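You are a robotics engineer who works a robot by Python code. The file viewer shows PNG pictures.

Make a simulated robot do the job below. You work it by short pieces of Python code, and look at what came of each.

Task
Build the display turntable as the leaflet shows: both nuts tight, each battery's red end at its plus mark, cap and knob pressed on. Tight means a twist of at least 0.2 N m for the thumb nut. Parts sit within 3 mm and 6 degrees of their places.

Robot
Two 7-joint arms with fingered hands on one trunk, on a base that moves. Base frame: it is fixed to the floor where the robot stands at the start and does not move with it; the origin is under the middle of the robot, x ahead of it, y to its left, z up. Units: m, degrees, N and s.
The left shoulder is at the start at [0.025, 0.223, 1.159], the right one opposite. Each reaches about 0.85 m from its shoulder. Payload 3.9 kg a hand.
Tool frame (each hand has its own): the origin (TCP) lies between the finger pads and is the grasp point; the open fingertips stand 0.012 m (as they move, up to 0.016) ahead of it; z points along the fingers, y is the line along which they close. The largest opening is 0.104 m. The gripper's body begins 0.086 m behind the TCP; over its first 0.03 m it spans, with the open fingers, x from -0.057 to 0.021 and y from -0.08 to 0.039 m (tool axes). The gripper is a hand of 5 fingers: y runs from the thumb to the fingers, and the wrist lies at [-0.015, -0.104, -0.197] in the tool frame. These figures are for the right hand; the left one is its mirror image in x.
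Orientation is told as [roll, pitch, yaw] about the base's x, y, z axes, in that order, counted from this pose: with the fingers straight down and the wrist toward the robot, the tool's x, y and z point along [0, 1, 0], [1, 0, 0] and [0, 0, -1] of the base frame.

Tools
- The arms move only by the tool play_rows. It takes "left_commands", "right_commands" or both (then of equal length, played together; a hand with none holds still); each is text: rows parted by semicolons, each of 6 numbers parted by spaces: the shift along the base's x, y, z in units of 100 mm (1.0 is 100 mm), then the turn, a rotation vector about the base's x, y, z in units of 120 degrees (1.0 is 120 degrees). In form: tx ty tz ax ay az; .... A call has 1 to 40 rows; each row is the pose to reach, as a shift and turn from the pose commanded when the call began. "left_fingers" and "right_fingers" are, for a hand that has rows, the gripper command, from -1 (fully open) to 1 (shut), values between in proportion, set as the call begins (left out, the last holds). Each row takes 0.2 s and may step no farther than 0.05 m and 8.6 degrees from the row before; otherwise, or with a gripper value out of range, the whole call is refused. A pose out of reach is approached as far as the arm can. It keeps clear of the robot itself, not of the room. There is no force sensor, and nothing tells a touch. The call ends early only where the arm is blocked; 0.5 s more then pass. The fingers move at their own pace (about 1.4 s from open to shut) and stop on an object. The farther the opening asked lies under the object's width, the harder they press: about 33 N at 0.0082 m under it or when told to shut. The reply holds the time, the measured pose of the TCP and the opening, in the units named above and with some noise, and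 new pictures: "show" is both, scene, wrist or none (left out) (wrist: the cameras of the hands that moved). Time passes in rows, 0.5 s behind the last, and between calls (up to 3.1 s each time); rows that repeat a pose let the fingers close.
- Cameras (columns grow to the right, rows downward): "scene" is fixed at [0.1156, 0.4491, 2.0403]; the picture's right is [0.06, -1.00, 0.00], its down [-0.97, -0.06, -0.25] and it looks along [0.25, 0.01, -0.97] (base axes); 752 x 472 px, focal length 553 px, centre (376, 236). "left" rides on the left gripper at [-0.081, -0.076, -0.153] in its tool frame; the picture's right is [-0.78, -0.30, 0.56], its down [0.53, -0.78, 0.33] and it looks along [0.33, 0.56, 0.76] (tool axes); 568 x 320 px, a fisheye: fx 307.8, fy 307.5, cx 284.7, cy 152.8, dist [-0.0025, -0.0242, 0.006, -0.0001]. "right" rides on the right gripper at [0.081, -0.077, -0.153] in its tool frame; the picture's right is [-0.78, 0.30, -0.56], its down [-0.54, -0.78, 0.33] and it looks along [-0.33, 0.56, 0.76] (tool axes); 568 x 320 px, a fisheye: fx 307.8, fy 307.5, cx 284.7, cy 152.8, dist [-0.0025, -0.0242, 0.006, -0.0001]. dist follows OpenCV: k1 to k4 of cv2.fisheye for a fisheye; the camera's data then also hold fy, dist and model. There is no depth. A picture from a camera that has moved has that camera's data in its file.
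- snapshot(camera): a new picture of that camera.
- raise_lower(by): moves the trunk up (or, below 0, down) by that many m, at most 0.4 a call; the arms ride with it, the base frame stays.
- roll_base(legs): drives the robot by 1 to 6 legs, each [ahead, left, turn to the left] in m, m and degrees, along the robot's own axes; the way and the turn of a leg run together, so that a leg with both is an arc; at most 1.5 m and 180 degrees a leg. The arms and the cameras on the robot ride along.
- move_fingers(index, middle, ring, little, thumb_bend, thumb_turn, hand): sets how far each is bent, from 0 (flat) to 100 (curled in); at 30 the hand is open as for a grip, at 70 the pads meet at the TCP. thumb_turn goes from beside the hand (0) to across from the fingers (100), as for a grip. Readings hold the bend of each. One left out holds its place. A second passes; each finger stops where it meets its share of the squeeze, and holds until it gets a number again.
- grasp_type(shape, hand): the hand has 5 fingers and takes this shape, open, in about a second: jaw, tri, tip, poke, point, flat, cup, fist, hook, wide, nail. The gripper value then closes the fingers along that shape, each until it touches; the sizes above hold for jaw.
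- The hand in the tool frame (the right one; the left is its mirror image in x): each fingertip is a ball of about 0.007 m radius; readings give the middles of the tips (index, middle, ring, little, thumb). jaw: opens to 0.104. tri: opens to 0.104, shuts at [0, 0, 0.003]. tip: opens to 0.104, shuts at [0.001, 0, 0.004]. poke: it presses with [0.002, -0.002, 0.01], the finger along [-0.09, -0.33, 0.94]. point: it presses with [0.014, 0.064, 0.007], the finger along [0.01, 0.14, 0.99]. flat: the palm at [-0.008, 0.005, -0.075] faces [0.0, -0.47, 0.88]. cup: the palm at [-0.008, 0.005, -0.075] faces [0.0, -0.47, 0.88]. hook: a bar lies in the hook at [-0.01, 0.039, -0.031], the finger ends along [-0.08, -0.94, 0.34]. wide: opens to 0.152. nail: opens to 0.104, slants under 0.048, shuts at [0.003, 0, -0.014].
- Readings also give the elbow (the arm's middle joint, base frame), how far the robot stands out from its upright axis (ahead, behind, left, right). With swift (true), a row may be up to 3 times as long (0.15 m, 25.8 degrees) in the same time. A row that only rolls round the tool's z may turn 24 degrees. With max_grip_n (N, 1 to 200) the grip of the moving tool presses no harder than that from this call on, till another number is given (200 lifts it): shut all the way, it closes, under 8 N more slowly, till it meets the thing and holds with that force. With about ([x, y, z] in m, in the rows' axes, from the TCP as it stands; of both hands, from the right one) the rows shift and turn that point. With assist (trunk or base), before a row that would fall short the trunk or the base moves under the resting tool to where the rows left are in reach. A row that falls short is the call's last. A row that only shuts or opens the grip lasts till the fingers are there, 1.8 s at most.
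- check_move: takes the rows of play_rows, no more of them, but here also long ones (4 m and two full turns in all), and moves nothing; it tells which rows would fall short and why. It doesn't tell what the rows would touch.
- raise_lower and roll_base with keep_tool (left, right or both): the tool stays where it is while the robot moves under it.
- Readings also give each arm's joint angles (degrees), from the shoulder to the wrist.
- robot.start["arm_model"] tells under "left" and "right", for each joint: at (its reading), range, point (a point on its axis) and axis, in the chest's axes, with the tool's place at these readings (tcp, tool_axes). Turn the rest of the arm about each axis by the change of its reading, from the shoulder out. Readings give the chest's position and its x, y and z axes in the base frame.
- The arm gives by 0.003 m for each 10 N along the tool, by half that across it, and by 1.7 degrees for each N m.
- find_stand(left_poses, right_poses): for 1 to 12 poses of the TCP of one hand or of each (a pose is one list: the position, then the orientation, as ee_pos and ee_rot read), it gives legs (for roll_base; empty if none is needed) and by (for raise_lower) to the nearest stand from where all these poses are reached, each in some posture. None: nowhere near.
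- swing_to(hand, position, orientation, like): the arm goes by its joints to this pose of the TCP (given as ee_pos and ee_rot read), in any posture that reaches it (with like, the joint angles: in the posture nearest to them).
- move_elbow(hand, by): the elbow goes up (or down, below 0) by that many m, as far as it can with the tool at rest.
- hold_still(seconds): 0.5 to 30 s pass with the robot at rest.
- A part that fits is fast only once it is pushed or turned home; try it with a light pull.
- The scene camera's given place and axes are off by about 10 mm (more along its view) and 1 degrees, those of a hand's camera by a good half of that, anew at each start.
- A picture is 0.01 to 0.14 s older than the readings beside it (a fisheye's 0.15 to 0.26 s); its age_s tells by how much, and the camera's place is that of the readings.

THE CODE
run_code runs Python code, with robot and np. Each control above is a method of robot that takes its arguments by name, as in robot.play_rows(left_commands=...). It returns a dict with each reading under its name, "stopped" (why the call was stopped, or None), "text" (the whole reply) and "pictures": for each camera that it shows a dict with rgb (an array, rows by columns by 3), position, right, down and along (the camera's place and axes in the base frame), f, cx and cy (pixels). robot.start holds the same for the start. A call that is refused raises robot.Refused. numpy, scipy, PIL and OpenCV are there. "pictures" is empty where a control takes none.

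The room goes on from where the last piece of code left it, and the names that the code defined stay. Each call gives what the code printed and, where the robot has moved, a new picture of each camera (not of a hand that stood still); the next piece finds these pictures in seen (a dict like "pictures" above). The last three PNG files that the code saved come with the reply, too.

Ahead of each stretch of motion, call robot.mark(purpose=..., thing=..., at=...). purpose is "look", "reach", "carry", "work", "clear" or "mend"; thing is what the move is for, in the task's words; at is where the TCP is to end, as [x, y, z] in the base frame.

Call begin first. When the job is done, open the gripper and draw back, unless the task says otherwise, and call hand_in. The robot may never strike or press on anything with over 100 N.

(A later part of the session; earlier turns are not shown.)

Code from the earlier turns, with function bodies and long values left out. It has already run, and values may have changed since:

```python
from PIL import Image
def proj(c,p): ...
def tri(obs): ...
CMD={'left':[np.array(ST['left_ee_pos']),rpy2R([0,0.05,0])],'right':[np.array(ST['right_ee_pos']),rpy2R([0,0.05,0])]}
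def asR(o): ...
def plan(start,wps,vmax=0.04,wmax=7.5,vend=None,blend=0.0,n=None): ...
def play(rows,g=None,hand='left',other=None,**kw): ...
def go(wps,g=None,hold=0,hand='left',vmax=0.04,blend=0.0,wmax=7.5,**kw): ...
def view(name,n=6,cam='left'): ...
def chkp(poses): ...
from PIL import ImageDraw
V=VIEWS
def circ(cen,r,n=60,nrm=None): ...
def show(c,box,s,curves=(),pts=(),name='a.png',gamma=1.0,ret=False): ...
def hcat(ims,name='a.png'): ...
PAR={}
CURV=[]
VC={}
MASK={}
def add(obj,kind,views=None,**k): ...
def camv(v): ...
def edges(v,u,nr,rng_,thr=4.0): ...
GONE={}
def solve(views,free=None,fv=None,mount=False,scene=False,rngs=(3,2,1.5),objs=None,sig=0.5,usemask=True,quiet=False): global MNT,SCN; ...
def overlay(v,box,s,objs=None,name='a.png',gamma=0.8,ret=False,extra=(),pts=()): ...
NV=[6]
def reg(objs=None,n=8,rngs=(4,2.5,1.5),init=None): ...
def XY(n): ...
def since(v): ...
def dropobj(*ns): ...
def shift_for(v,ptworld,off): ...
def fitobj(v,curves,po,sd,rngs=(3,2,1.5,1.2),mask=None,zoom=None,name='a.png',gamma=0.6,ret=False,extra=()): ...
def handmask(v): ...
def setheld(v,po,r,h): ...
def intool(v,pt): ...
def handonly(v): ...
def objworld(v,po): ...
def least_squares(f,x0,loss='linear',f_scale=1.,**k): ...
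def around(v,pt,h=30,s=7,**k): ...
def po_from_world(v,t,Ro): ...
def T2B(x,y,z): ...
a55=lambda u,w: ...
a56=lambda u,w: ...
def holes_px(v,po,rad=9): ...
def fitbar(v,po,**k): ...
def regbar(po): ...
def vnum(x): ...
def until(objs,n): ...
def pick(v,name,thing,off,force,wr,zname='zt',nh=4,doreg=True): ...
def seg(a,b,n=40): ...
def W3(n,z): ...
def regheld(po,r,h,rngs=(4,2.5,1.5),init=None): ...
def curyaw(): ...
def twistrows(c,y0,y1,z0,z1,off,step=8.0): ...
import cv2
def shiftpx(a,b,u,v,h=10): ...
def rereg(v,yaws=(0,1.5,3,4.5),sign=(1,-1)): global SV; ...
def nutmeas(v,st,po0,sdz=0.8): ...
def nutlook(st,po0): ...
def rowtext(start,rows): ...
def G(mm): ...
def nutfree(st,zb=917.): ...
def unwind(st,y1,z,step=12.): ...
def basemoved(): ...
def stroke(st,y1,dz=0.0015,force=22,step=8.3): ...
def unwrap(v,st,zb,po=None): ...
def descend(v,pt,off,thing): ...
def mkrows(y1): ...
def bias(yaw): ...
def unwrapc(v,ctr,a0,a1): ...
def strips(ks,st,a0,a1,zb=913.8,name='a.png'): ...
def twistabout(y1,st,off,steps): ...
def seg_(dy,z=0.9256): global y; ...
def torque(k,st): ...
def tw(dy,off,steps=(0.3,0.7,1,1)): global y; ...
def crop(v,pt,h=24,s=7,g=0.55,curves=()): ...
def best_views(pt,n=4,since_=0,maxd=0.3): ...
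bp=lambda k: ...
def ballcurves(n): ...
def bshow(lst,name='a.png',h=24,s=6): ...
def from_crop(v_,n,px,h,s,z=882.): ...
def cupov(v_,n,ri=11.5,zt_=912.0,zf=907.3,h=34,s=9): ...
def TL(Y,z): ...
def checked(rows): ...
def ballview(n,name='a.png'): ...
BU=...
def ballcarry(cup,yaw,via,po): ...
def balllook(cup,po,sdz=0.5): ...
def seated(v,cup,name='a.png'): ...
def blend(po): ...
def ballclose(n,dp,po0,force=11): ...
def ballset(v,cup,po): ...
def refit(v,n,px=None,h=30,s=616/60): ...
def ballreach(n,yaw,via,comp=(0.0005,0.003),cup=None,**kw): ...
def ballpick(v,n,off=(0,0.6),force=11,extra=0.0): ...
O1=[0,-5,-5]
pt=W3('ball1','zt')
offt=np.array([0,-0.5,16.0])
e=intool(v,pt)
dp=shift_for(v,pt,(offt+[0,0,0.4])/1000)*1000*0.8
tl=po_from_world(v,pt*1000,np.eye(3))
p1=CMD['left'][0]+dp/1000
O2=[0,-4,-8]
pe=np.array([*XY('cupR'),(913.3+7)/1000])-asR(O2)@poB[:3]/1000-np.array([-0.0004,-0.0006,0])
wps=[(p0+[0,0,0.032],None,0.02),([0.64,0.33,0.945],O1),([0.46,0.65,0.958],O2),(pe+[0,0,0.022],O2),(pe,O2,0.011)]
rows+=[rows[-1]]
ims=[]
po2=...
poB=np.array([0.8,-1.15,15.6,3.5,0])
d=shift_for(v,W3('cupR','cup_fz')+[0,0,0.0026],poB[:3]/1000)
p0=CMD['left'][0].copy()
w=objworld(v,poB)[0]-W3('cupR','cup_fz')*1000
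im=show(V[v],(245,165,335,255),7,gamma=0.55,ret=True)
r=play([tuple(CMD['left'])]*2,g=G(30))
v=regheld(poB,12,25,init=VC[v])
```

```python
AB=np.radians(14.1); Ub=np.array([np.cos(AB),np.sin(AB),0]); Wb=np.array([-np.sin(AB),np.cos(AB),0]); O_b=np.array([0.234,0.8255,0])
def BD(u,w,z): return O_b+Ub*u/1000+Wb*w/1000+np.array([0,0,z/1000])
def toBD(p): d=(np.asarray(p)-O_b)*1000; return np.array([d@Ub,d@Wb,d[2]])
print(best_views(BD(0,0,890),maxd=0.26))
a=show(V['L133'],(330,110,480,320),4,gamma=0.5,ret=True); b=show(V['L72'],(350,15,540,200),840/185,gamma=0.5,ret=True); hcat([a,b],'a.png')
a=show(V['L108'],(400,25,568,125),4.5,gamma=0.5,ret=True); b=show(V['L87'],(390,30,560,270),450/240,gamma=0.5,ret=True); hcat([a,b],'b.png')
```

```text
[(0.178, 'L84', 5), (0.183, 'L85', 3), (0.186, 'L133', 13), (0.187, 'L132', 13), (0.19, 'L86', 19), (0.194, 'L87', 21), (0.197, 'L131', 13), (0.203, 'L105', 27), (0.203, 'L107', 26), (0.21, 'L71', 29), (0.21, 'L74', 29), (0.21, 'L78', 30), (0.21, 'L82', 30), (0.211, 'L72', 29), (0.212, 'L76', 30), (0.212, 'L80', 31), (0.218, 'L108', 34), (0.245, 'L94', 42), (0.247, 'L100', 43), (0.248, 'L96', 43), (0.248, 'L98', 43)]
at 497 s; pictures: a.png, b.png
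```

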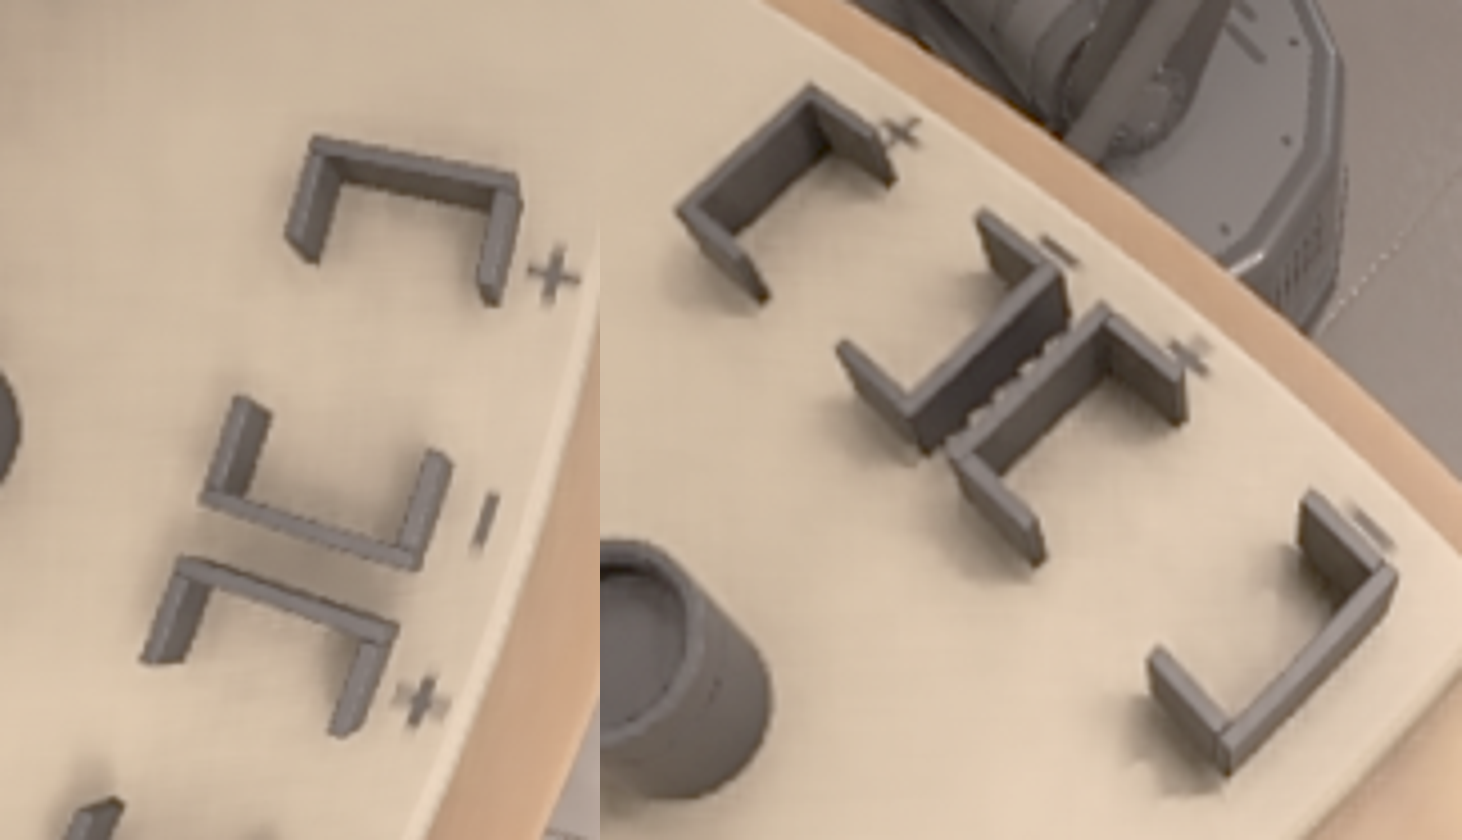

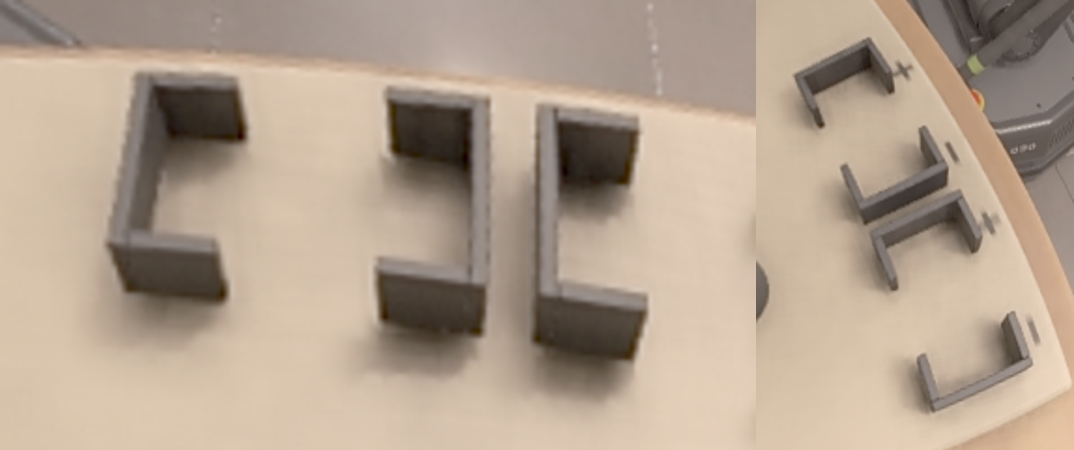

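```python
f1=lambda x,y_:(330+x/4-.5,110+y_/4-.5); f2=lambda x,y_:(400+x/4.5-.5,25+y_/4.5-.5); f3=lambda x,y_:(350+(x-600)/4.54-.5,15+y_/4.54-.5)
for a,b,c_ in [((313,135),(108,243),(677,210)),((517,172),(137,73),(811,84)),((233,396),(377,262),(836,346))]:
    p,res=tri([(camv('L133'),*f1(*a)),(camv('L108'),*f2(*b)),(camv('L72'),*f3(*c_))]); print(toBD(p).round(1),res)
def rect(v_,z,ur=(-26,26),wr=(-72,72),s=9,F=BD,g=0.5,grid=5):
    us=np.arange(ur[1],ur[0],-1/s); ws=np.arange(wr[1],wr[0],-1/s); Wg,Ug=np.meshgrid(ws,us)
    o=F(0,0,z); P=o+(F(1,0,z)-o)*Ug[...,None]+(F(0,1,z)-o)*Wg[...,None]
    u=proj(camv(v_),P.reshape(-1,3)).reshape(*Ug.shape,2).astype(np.float32)
    im=cv2.remap((255*(V[v_]['rgb']/255.)**g).astype(np.uint8),u[...,0],u[...,1],cv2.INTER_CUBIC); im=Image.fromarray(im); d_=ImageDraw.Draw(im)
    for uu in range(-200,200,grid):
        for ww in range(-200,200,grid):
            if ur[0]<uu<ur[1] and wr[0]<ww<wr[1]:
                x,y_=(wr[1]-ww)*s,(ur[1]-uu)*s; r_=2 if (uu%10==0 and ww%10==0) else 0.7
                d_.ellipse([x-r_,y_-r_,x+r_,y_+r_],fill=(255,0,0) if (uu==0 or ww==0) else (0,255,255))
    return im
def vcat(ims,name='a.png'):
    o=Image.new('RGB',(max(i.width for i in ims),sum(i.height for i in ims))); y_=0
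    for i in ims: o.paste(i,(0,y_)); y_+=i.height
    o.save(name)
```

```text
[ 14.4 -62.  896. ] [array([0.3, 0.3]), array([0.2, 0.2]), array([-0.5, -0.3])]
[-18.3 -62.3 895.9] [array([0.2, 0.4]), array([-0.1, -0. ]), array([-0.3, -0. ])]
[ 14.2 -20.5 897.6] [array([0.3, 0. ]), array([0.5, 0.5]), array([-0.3, -0.4])]
at 497 s; pictures: none, as the robot has not moved
```

```python
vcat([rect('L85',896.3),rect('L72',896.3)],'a.png'); vcat([rect('L133',896.3),rect('L87',896.3)],'b.png')
```

```text
at 497 s; pictures: a.png, b.png
```

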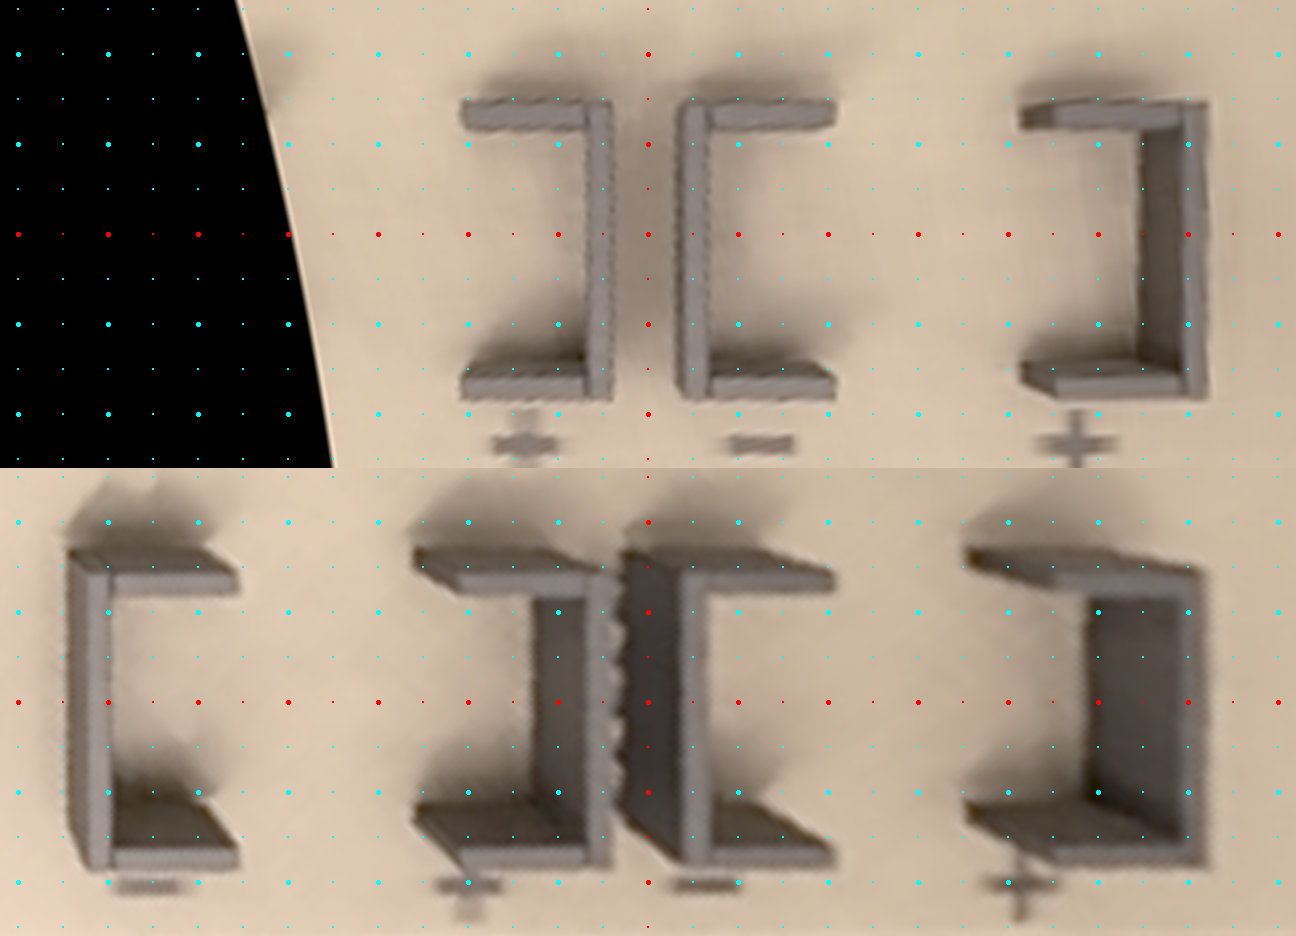

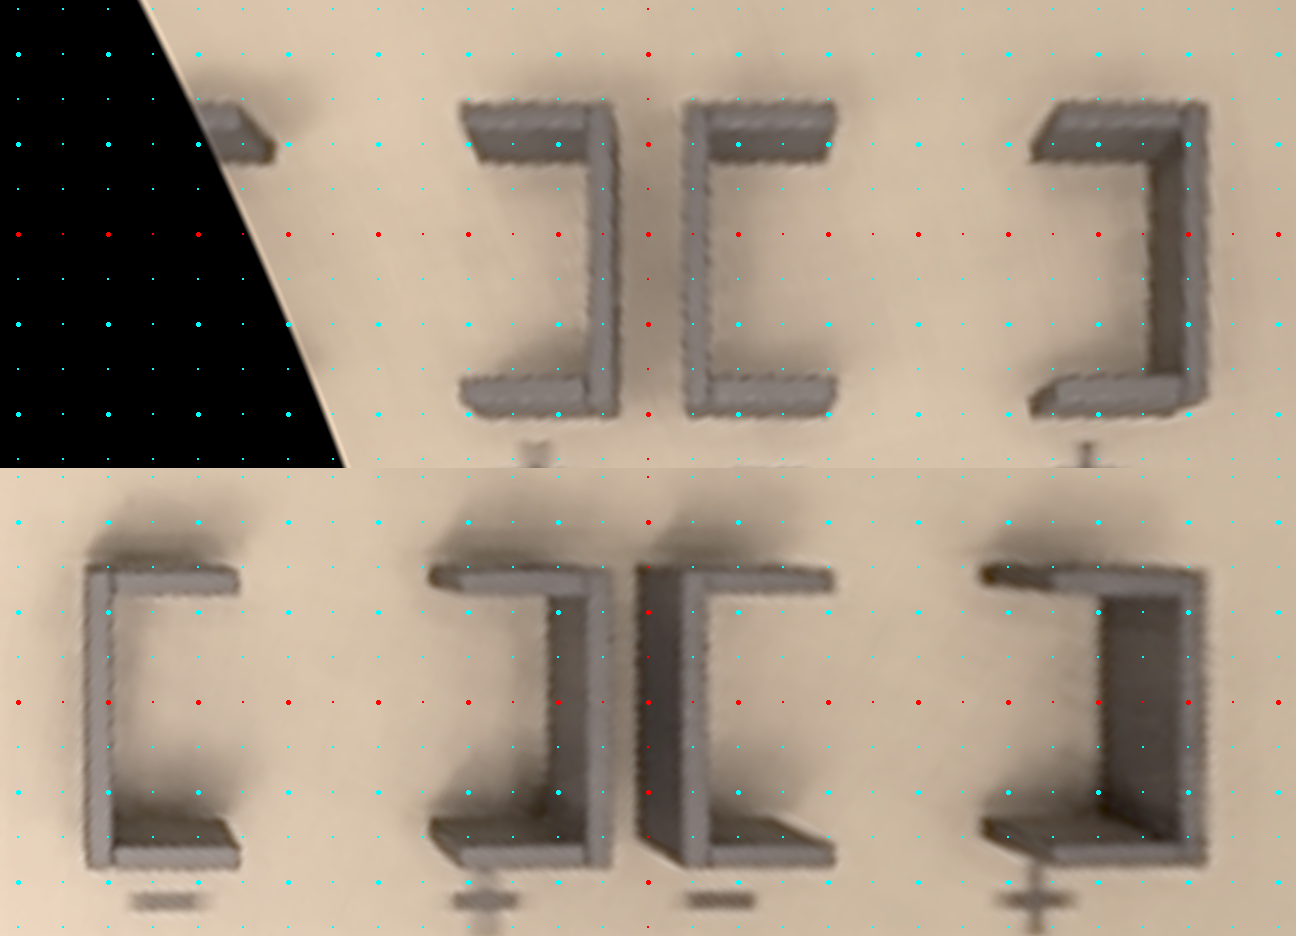

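```python
HC={'L':33.1,'R':-33.05}; HU=-1.9
def addline(obj,a,b,views,**k):
    i=len(CURV); names=[]
    for j,p in enumerate((a,b)):
        t=[]
        for ax,val in zip('xyz',p*1000): n='%s%d_%d%s'%(obj,i,j,ax); PAR[n]=float(val); t.append(n)
        names.append(tuple(t))
    add(obj,'line',views=views,a=names[0],b=names[1],**k)
def holder_lines(h):
    c=HC[h]; z=896.3; L=[]
    for sg in (1,-1):
        L+=[(BD(HU+16.6,c+sg*29.15,z),BD(HU-16.6,c+sg*29.15,z)),(BD(HU+13.75,c+sg*26.3,z),BD(HU-13.75,c+sg*26.3,z))]
        for su in (1,-1): L+=[(BD(HU+su*16.6,c+sg*29.15,z),BD(HU+su*16.6,c+sg*12.3,z)),(BD(HU+su*13.75,c+sg*26.3,z),BD(HU+su*13.75,c+sg*12.3,z))]
    return L
dropobj('hL','hR')
for h in 'LR':
    for a,b in holder_lines(h): addline('h'+h,a,b,since('L158'),w=0.6,sr=0.5)
vcat([rect('L128',877,ur=(420,480),wr=(95,255),s=8,F=T2B),rect('L135',877,ur=(420,480),wr=(95,255),s=8,F=T2B)],'a.png') if False else None
FT=lambda u,w,z:T2B(450+u,175+w,z)
vcat([rect('L128',877,ur=(-30,30),wr=(-85,80),s=8,F=FT),rect('L134',877,ur=(-30,30),wr=(-85,80),s=8,F=FT)],'a.png')
hcat([show(V['L128'],(320,60,420,175),6,gamma=0.45,ret=True),show(V['L129'],(320,30,440,170),690/140,gamma=0.45,ret=True)],'b.png')
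```

```text
at 497 s; pictures: a.png, b.png
```

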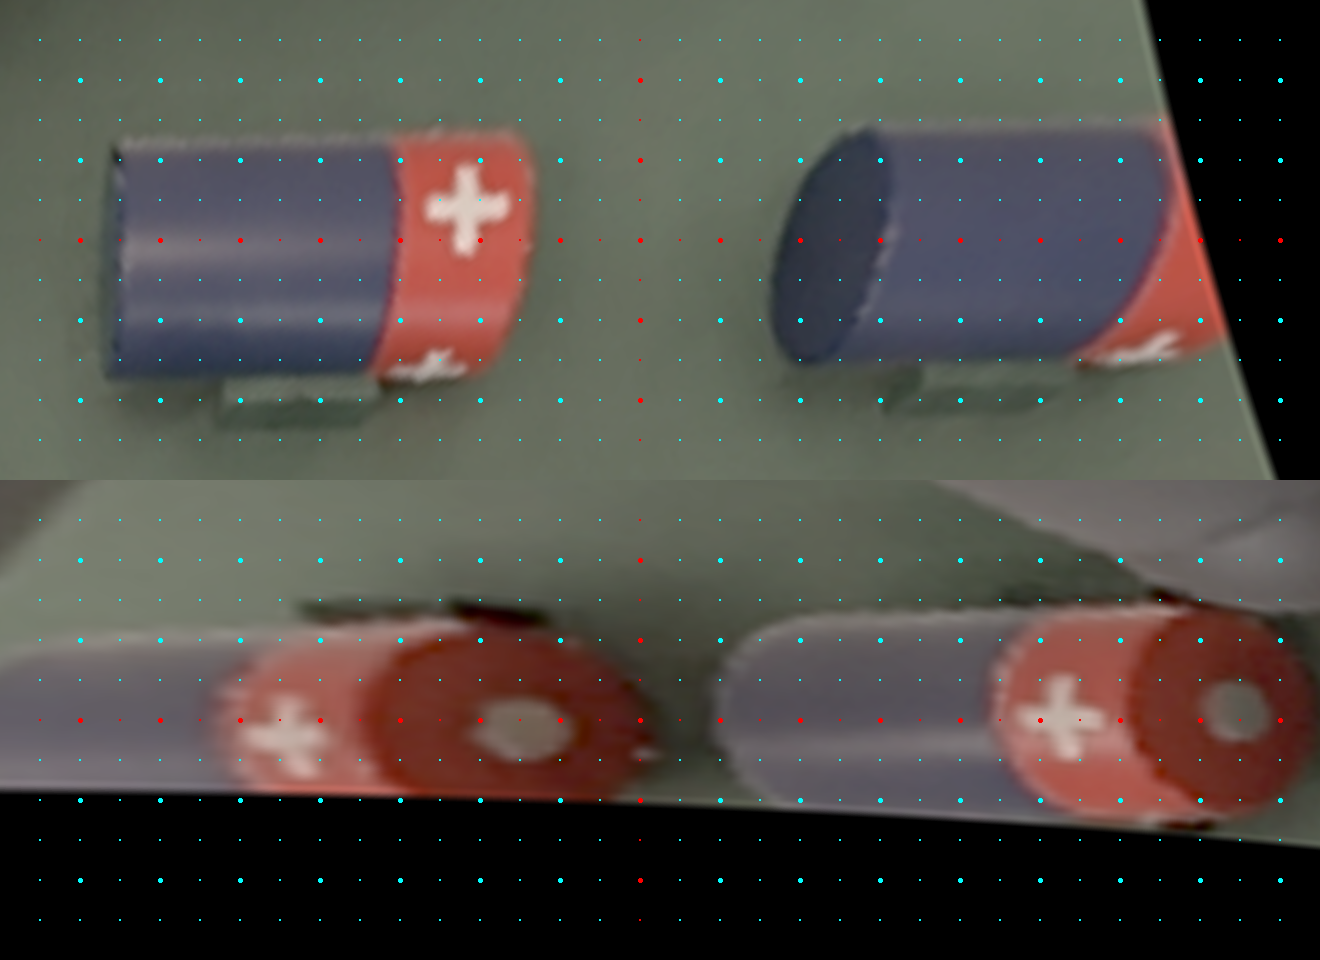

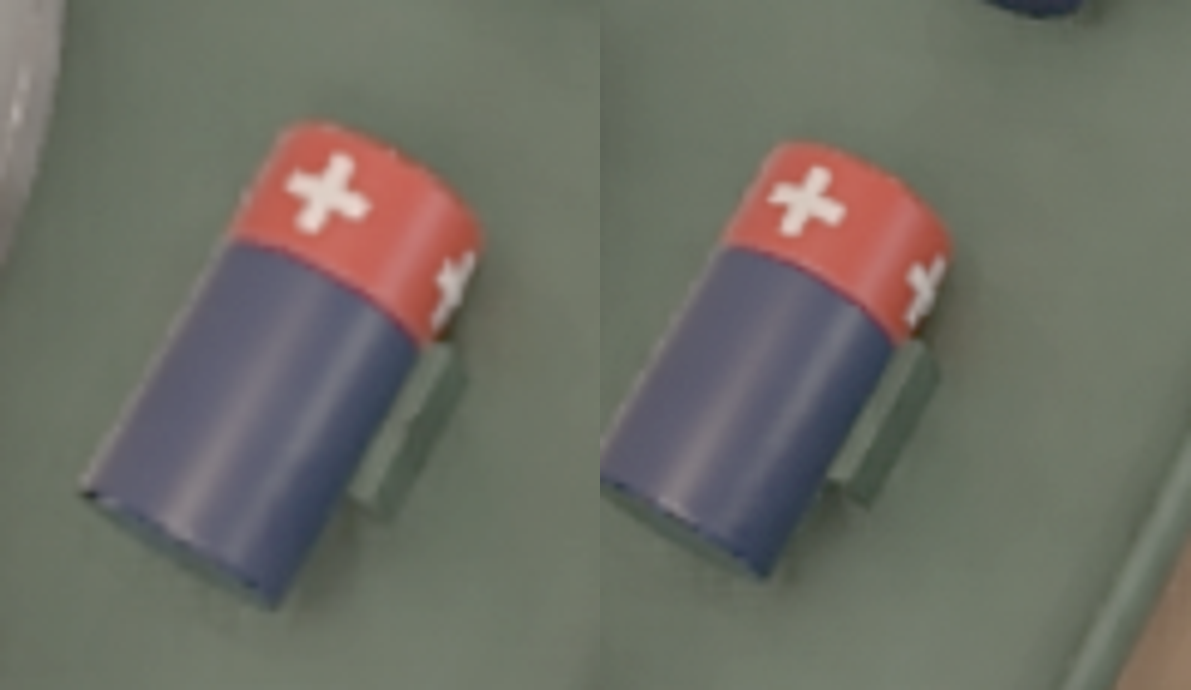

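```python
def cylpts(c,q,nub=True):
    """q: centre of the body (mm), heading of the + end (deg), rise of the + end (deg), r, L, band, nub"""
    x,y_,z,hd,pt_,r_,L,bd,nb=q; a=np.array([np.cos(np.radians(hd))*np.cos(np.radians(pt_)),np.sin(np.radians(hd))*np.cos(np.radians(pt_)),np.sin(np.radians(pt_))])
    C0=np.array([x,y_,z]); d=c['position']*1000-C0; al=d@a; e1=d-al*a; D=np.linalg.norm(e1); e1/=D; e2=np.cross(a,e1); ph=np.arccos(r_/D)
    P=[];T=[];W=[]
    def arc(s,rr,t,w): P.append(C0+s*a+rr*(np.outer(np.cos(t),e1)+np.outer(np.sin(t),e2))); T.append(np.outer(-np.sin(t),e1)+np.outer(np.cos(t),e2)); W.append(np.full(len(t),w))
    ss=np.linspace(-L/2+1.5,L/2-1.5,36)
    for sg in (1,-1): P.append(C0+np.outer(ss,a)+r_*(np.cos(ph)*e1+sg*np.sin(ph)*e2)); T.append(np.tile(a,(len(ss),1))); W.append(np.ones(len(ss)))
    tn=np.linspace(-ph+.15,ph-.15,24); tf=np.linspace(ph+.15,2*np.pi-ph-.15,24)
    arc(L/2-bd,r_,tn,1.)
    for sg in (1,-1):
        vis=sg*al>L/2
        arc(sg*L/2,r_,tn,0.5 if vis else 1.); arc(sg*L/2,r_,tf,1. if vis else 0.)
    arc(L/2+nb,3.7,np.linspace(0,2*np.pi,14,endpoint=False),0.6 if al>L/2+25 else 0.)
    return np.concatenate(P)/1000,np.concatenate(T),np.concatenate(W)
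def fitcyl(vs,q0,sd,rngs=(3,2,1.5,1.2),cams=None,masks=None):
    q=np.array(q0,float); mu=q.copy(); sd=np.array(sd,float); cams=cams or {k:camv(k) for k in vs}
    for rg in rngs:
        D=[]
        for k in vs:
            c=cams[k]; P,T,W=cylpts(c,q); u=proj(c,P); t2=proj(c,P+T*1e-4)-u; t2/=np.linalg.norm(t2,axis=1)[:,None]; nr=np.c_[t2[:,1],-t2[:,0]]
            H_,W_=V[k]['rgb'].shape[:2]; ok=(W>0)&(u[:,0]>3)&(u[:,0]<W_-4)&(u[:,1]>3)&(u[:,1]<H_-4)
            if k[0]=='L': m=(masks or {}).get(k,handonly(k)); ok[ok]&=m[u[ok,1].round().astype(int),u[ok,0].round().astype(int)]==0
            if ok.sum()<3: continue
            off,good,g=edges(k,u[ok],nr[ok],rg,3.); idx=np.where(ok)[0][good]
            D.append((k,idx,nr[idx],u[idx]+off[good,None]*nr[idx],np.clip(g[good]/15,.3,1)*W[idx]))
        f=lambda z:np.concatenate([((proj(cams[k],cylpts(cams[k],z)[0][i])-tg)*n).sum(1)*np.sqrt(w)/0.4 for k,i,n,tg,w in D]+[(z-mu)/sd])
        s_=least_squares(f,q,loss='cauchy',f_scale=1.2); q=s_.x
    print('cyl',q.round(2),'sd',np.sqrt(np.diag(np.linalg.pinv(s_.jac.T@s_.jac))).round(2),[(k,len(i)) for k,i,*_ in D],'med',round(float(np.median(np.abs(f(q)[:-9]))*0.4),2))
    return q
def cylshow(k,q,h=55,s=5,c=None,g=0.5,extra=()):
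    c=c or camv(k); P,T,W=cylpts(c,q); u=proj(c,np.array(q[:3])/1000)
    return show(c,(u[0]-h,u[1]-h,u[0]+h,u[1]+h),s,curves=[P[W>0]]+list(extra),gamma=g,ret=True)
pL=T2B(447.5,175+41,877)*1000; pR=T2B(450,175-48,877)*1000
qL=fitcyl(['L128','L129','L134','L135'],[*pL,-75,0,13.1,49,15.5,1.2],[3,3,1,3,.3,.5,1.5,1.5,1])
qR=fitcyl(['L128','L129','L134','L135'],[*pR,-75,0,*qL[5:]],[3,3,1,3,.3,.1,.3,.3,1])
hcat([cylshow('L128',qL,45,4),cylshow('L129',qL,45,4),cylshow('L134',qL,45,4)],'a.png'); hcat([cylshow('L128',qR,45,4),cylshow('L134',qR,45,4),cylshow('L135',qR,45,4)],'b.png')
```

```text
cyl [385.17 316.29 875.3  -75.28  -0.55  13.14  47.85  15.17   1.13] sd [0.06 0.04 0.08 0.14 0.16 0.03 0.07 0.07 0.27] [('L128', 163), ('L129', 161), ('L134', 107), ('L135', 53)] med 0.17
cyl [408.19 228.91 875.53 -75.26   0.1   13.11  47.75  15.15   1.32] sd [0.05 0.07 0.06 0.15 0.16 0.03 0.15 0.14 0.27] [('L128', 115), ('L129', 69), ('L134', 66), ('L135', 72)] med 0.22
at 497 s; pictures: a.png, b.png
```

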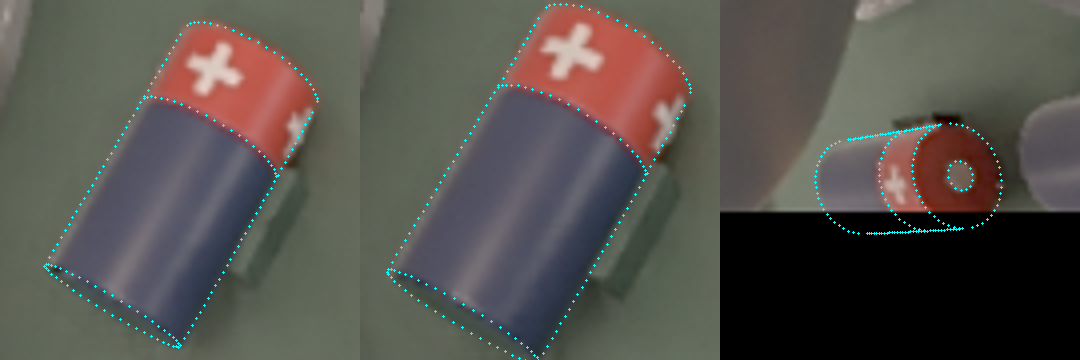

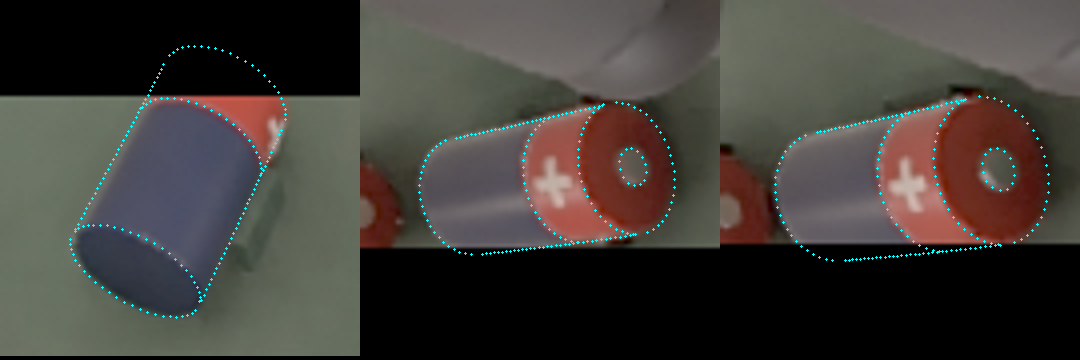

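```python
c=camv('L128'); g1=lambda x,y_:(320+x/6-.5,60+y_/6-.5)
def batframe(q):
    a=np.radians(q[3]); ax=np.array([np.cos(a),np.sin(a),0]); fw=np.array([-np.sin(a),np.cos(a),0]); o=np.array([q[0],q[1],0])/1000
    return lambda u,w,z:o+fw*u/1000-ax*w/1000+np.array([0,0,z/1000])
FL=batframe(qL)
ims=[]
for k,box in (('L128',(365,105,405,155)),('L129',(365,95,405,145))):
    cs=[]
    for (u,z),col in {(-16.5,862.3):(255,0,0),(-16.5,868.3):(255,255,0),(-13.5,868.3):(0,255,255)}.items(): cs.append((seg(FL(u,-11,z),FL(u,9,z),25),col))
    u_=proj(camv(k),FL(-15,-1,866)); ims.append(show(camv(k),(u_[0]-22,u_[1]-25,u_[0]+22,u_[1]+25),14,curves=cs,gamma=0.4,ret=True))
hcat(ims)
for nm,q in (('L',qL),('R',qR)):
    print(nm,chkp([([0.42,0.55,0.96],0),([q[0]/1000,q[1]/1000,0.915],14.7),([q[0]/1000,q[1]/1000,0.879],14.7)])[:250])
for h in 'LR': print(h,chkp([([0.35,0.6,0.97],14),(BD(HU,HC[h],940),14.1),(BD(HU,HC[h],903),14.1)])[:200])
```

```text
L every row is in reach
R every row is in reach
L every row is in reach
R every row is in reach
at 497 s; pictures: scene, a.png
```

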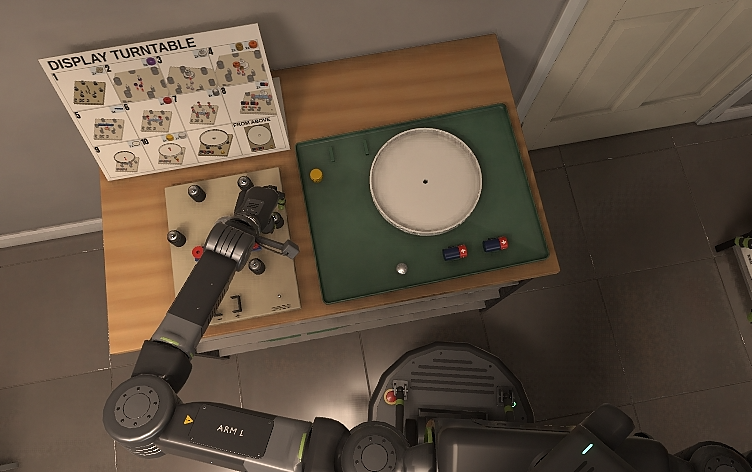

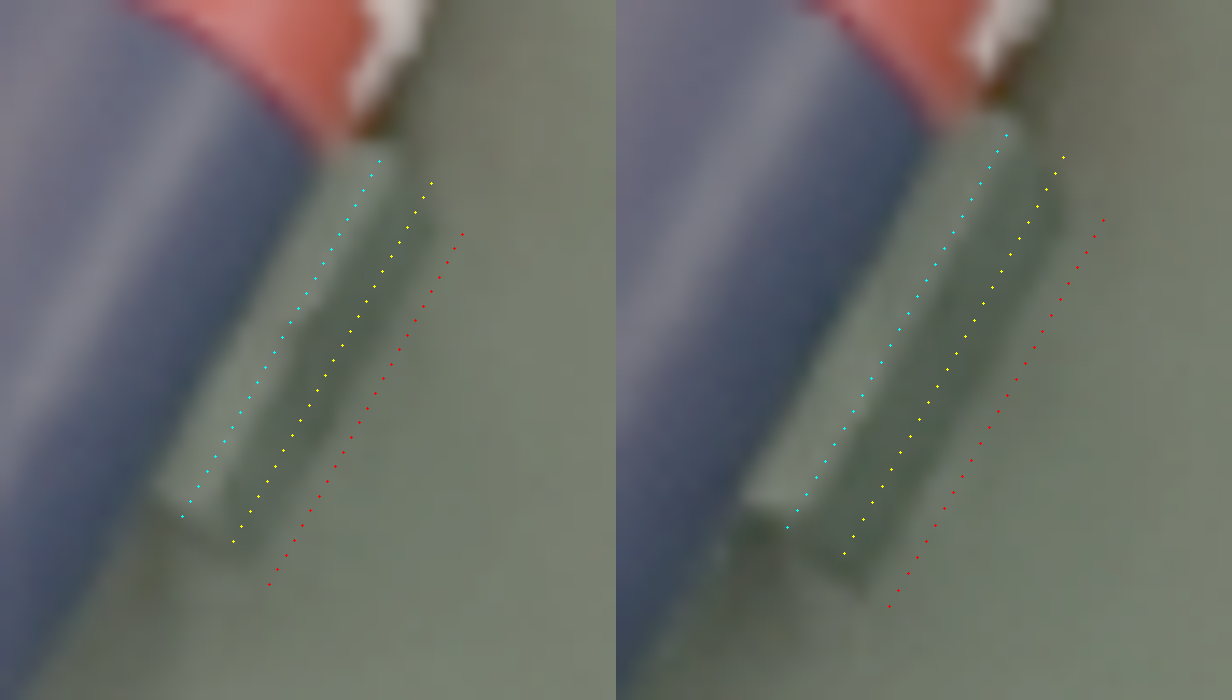

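```python
p0=CMD['left'][0].copy()
Pn=qL[:2]/1000+[0.0005,0.0015]
wps=[(p0+[-0.0005,0.001,0.028],None,0.016),([0.425,0.63,0.96],0),([Pn[0],Pn[1]+0.01,0.94],14.7),([Pn[0],Pn[1],0.91],14.7,0.012)]
rows=plan(CMD['left'],wps,vmax=0.045); rows+=[rows[-1]]
robot.mark(purpose="reach",thing="battery",at=[round(Pn[0],3),round(Pn[1],3),0.88])
r=play(checked(rows),g=G(40)); print(r['left_fingertips'])
v=reg()
SDB=[3,3,1.0,3,.3,.01,.01,.01,.01]
q=fitcyl([v],qL,SDB); print(intool(v,q[:3]/1000))
hcat([overlay(v,(120,40,480,320),2.2,ret=True),cylshow(v,q,55,5.6)])
```

```text
t 501.1 left pos [0.3851, 0.3165, 0.9111] rot [0.1, -0.2, 14.7] err mm [-0.6 -1.3  1.1] deg [ 0.1 -0.2  0. ] w 0.038 | stopped: None
   q [70.1, 29.6, -95.7, 119.7, 31.2, -96.3, 106.1] elbow [0.2719, 0.6081, 1.1405] chest [-0.044, 0.2366, 1.2427] bend [54.0, 54.0, 95.0, 96.0, 55.0, 100.0]
[[-0.0095, 0.0267, 0.0039], [0.0089, 0.0273, 0.0041], [0.0252, -0.0077, -0.0557], [0.0354, -0.0082, -0.0621], [0.0007, -0.0279, 0.003]]
{'L158': (184, 0.14)}
L158 VC [ 0.41 -1.02 -0.07 -0.11  0.05 -0.08] true [386.1 314.3 908.5] [ 0.06  0.05 14.67] true-CMD [ 0.5 -3.5 -1.5]
cyl [385.12 316.08 875.39 -74.93  -0.64  13.14  47.85  15.17   1.13] sd [0.17 0.24 0.44 0.2  0.23 0.01 0.01 0.01 0.01] [('L158', 144)] med 0.19
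[ 1.9936 -0.4951 33.0998]
at 501 s; pictures: scene, left, a.png
```

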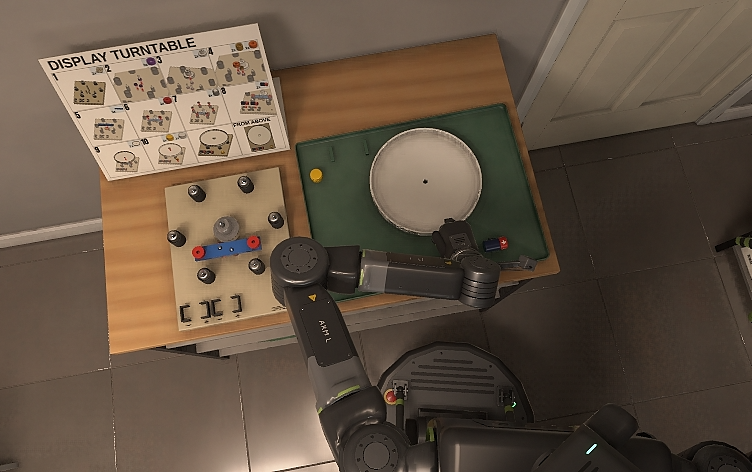

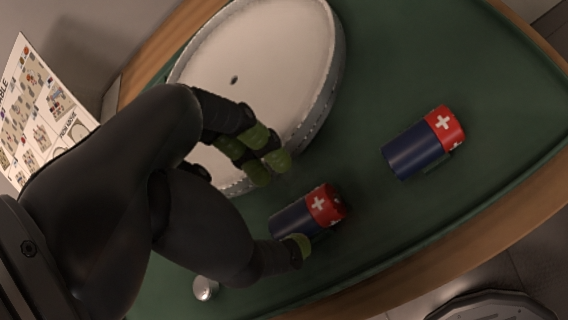

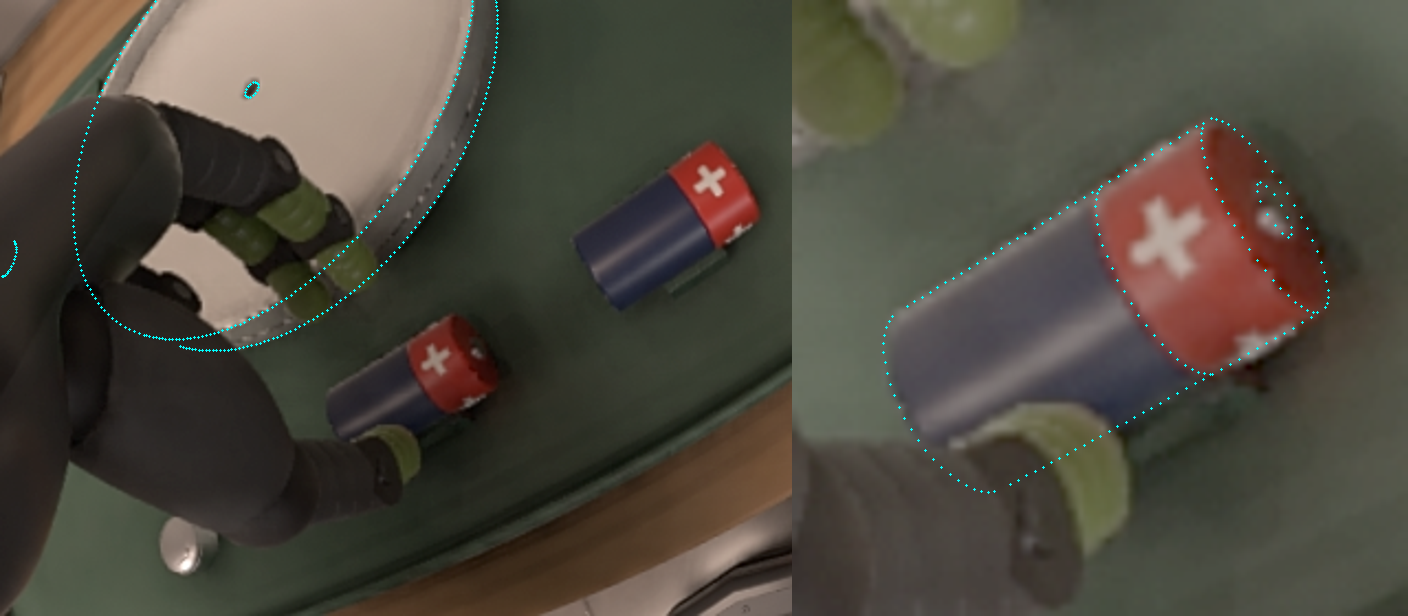

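```python
def batpick(v,q,force=13):
    off=np.array([0.6,0,4.1]); d=shift_for(v,q[:3]/1000,off/1000); print('shift',d); d[:2]*=0.85
    p0=CMD['left'][0].copy()
    r=go([(p0+[d[0],d[1],d[2]*0.3],None,0.01),(p0+d,None,0.008)])
    v=reg(init=VC[v]); q2=fitcyl([v],q,[2,2,0.5,2,.3,.01,.01,.01,.01]); e=intool(v,q2[:3]/1000); print('in tool',e.round(2))
    cylshow(v,q2,55,5.6).save('c.png')
    assert abs(e[0])<3.5 and abs(e[1])<3.5 and 2<e[2]<8
    dp=shift_for(v,q2[:3]/1000,(off+[0,0,0.4])/1000)*1000*0.8; dp[np.abs(dp)<0.6]=0; print(dp)
    p1=CMD['left'][0]+dp/1000
    r=play([(p1,CMD['left'][1])]*4,g=1,max_grip_n=force); print(r['left_fingertips'])
    v=reg(init=VC[v]); q3=fitcyl([v],q2,[2,2,0.5,2,1,.01,.01,.01,.01]); e=intool(v,q3[:3]/1000); print('in tool',e.round(2))
    cylshow(v,q3,55,5.6).save('a.png'); return v,q3
v,q=batpick(v,q)
```

```text
shift [-0.0009  0.0012 -0.029 ]
t 502.5 left pos [0.3867, 0.3183, 0.8822] rot [0.1, -0.2, 14.7] err mm [ 1.8 -0.6  1.2] deg [ 0.1 -0.2  0. ] w 0.038 | stopped: None
   q [67.2, 29.5, -97.5, 117.2, 27.5, -93.7, 106.5] elbow [0.2673, 0.6082, 1.1242] chest [-0.044, 0.2366, 1.2427] bend [54.0, 54.0, 95.0, 96.0, 55.0, 100.0]
{'L159': (141, 0.11)}
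L159 VC [ 0.65 -0.96 -0.19 -0.05  0.06 -0.08] true [385.7 316.8 880.7] [ 0.12  0.01 14.7 ] true-CMD [ 0.8 -2.  -0.3]
cyl [385.04 315.57 876.19 -74.88  -0.9   13.14  47.85  15.17   1.13] sd [0.15 0.19 0.32 0.21 0.22 0.01 0.01 0.01 0.01] [('L159', 136)] med 0.19
in tool [-1.07 -0.98  4.5 ]
[ 0.     -1.4923  0.    ]
t 503.8 left pos [0.3865, 0.3168, 0.8826] rot [0.1, -0.3, 14.7] err mm [ 1.6 -0.6  1.6] deg [ 0.2 -0.3  0. ] w 0.0235 | stopped: None
   q [67.1, 29.3, -97.5, 117.2, 27.4, -93.9, 106.6] elbow [0.2651, 0.6045, 1.1269] chest [-0.0439, 0.2367, 1.2427] bend [61.0, 61.0, 98.0, 99.0, 61.0, 100.0]
[[-0.0091, 0.0189, 0.004], [0.0086, 0.0191, 0.0041], [0.0242, -0.0068, -0.0594], [0.0359, -0.0084, -0.0648], [0.0005, -0.018, 0.0034]]
{'L160': (143, 0.13)}
L160 VC [-0.29 -0.49 -1.09 -0.05  0.07 -0.02] true [385.9 315.9 880.2] [ 0.02 -0.12 14.69] true-CMD [ 1.  -1.5 -0.8]
cyl [386.79 316.11 875.71 -74.09   0.54  13.14  47.85  15.17   1.13] sd [0.2  0.22 0.39 0.29 0.35 0.01 0.01 0.01 0.01] [('L160', 117)] med 0.31
in tool [-0.02  0.9   4.53]
at 504 s; pictures: scene, left, c.png, a.png
```

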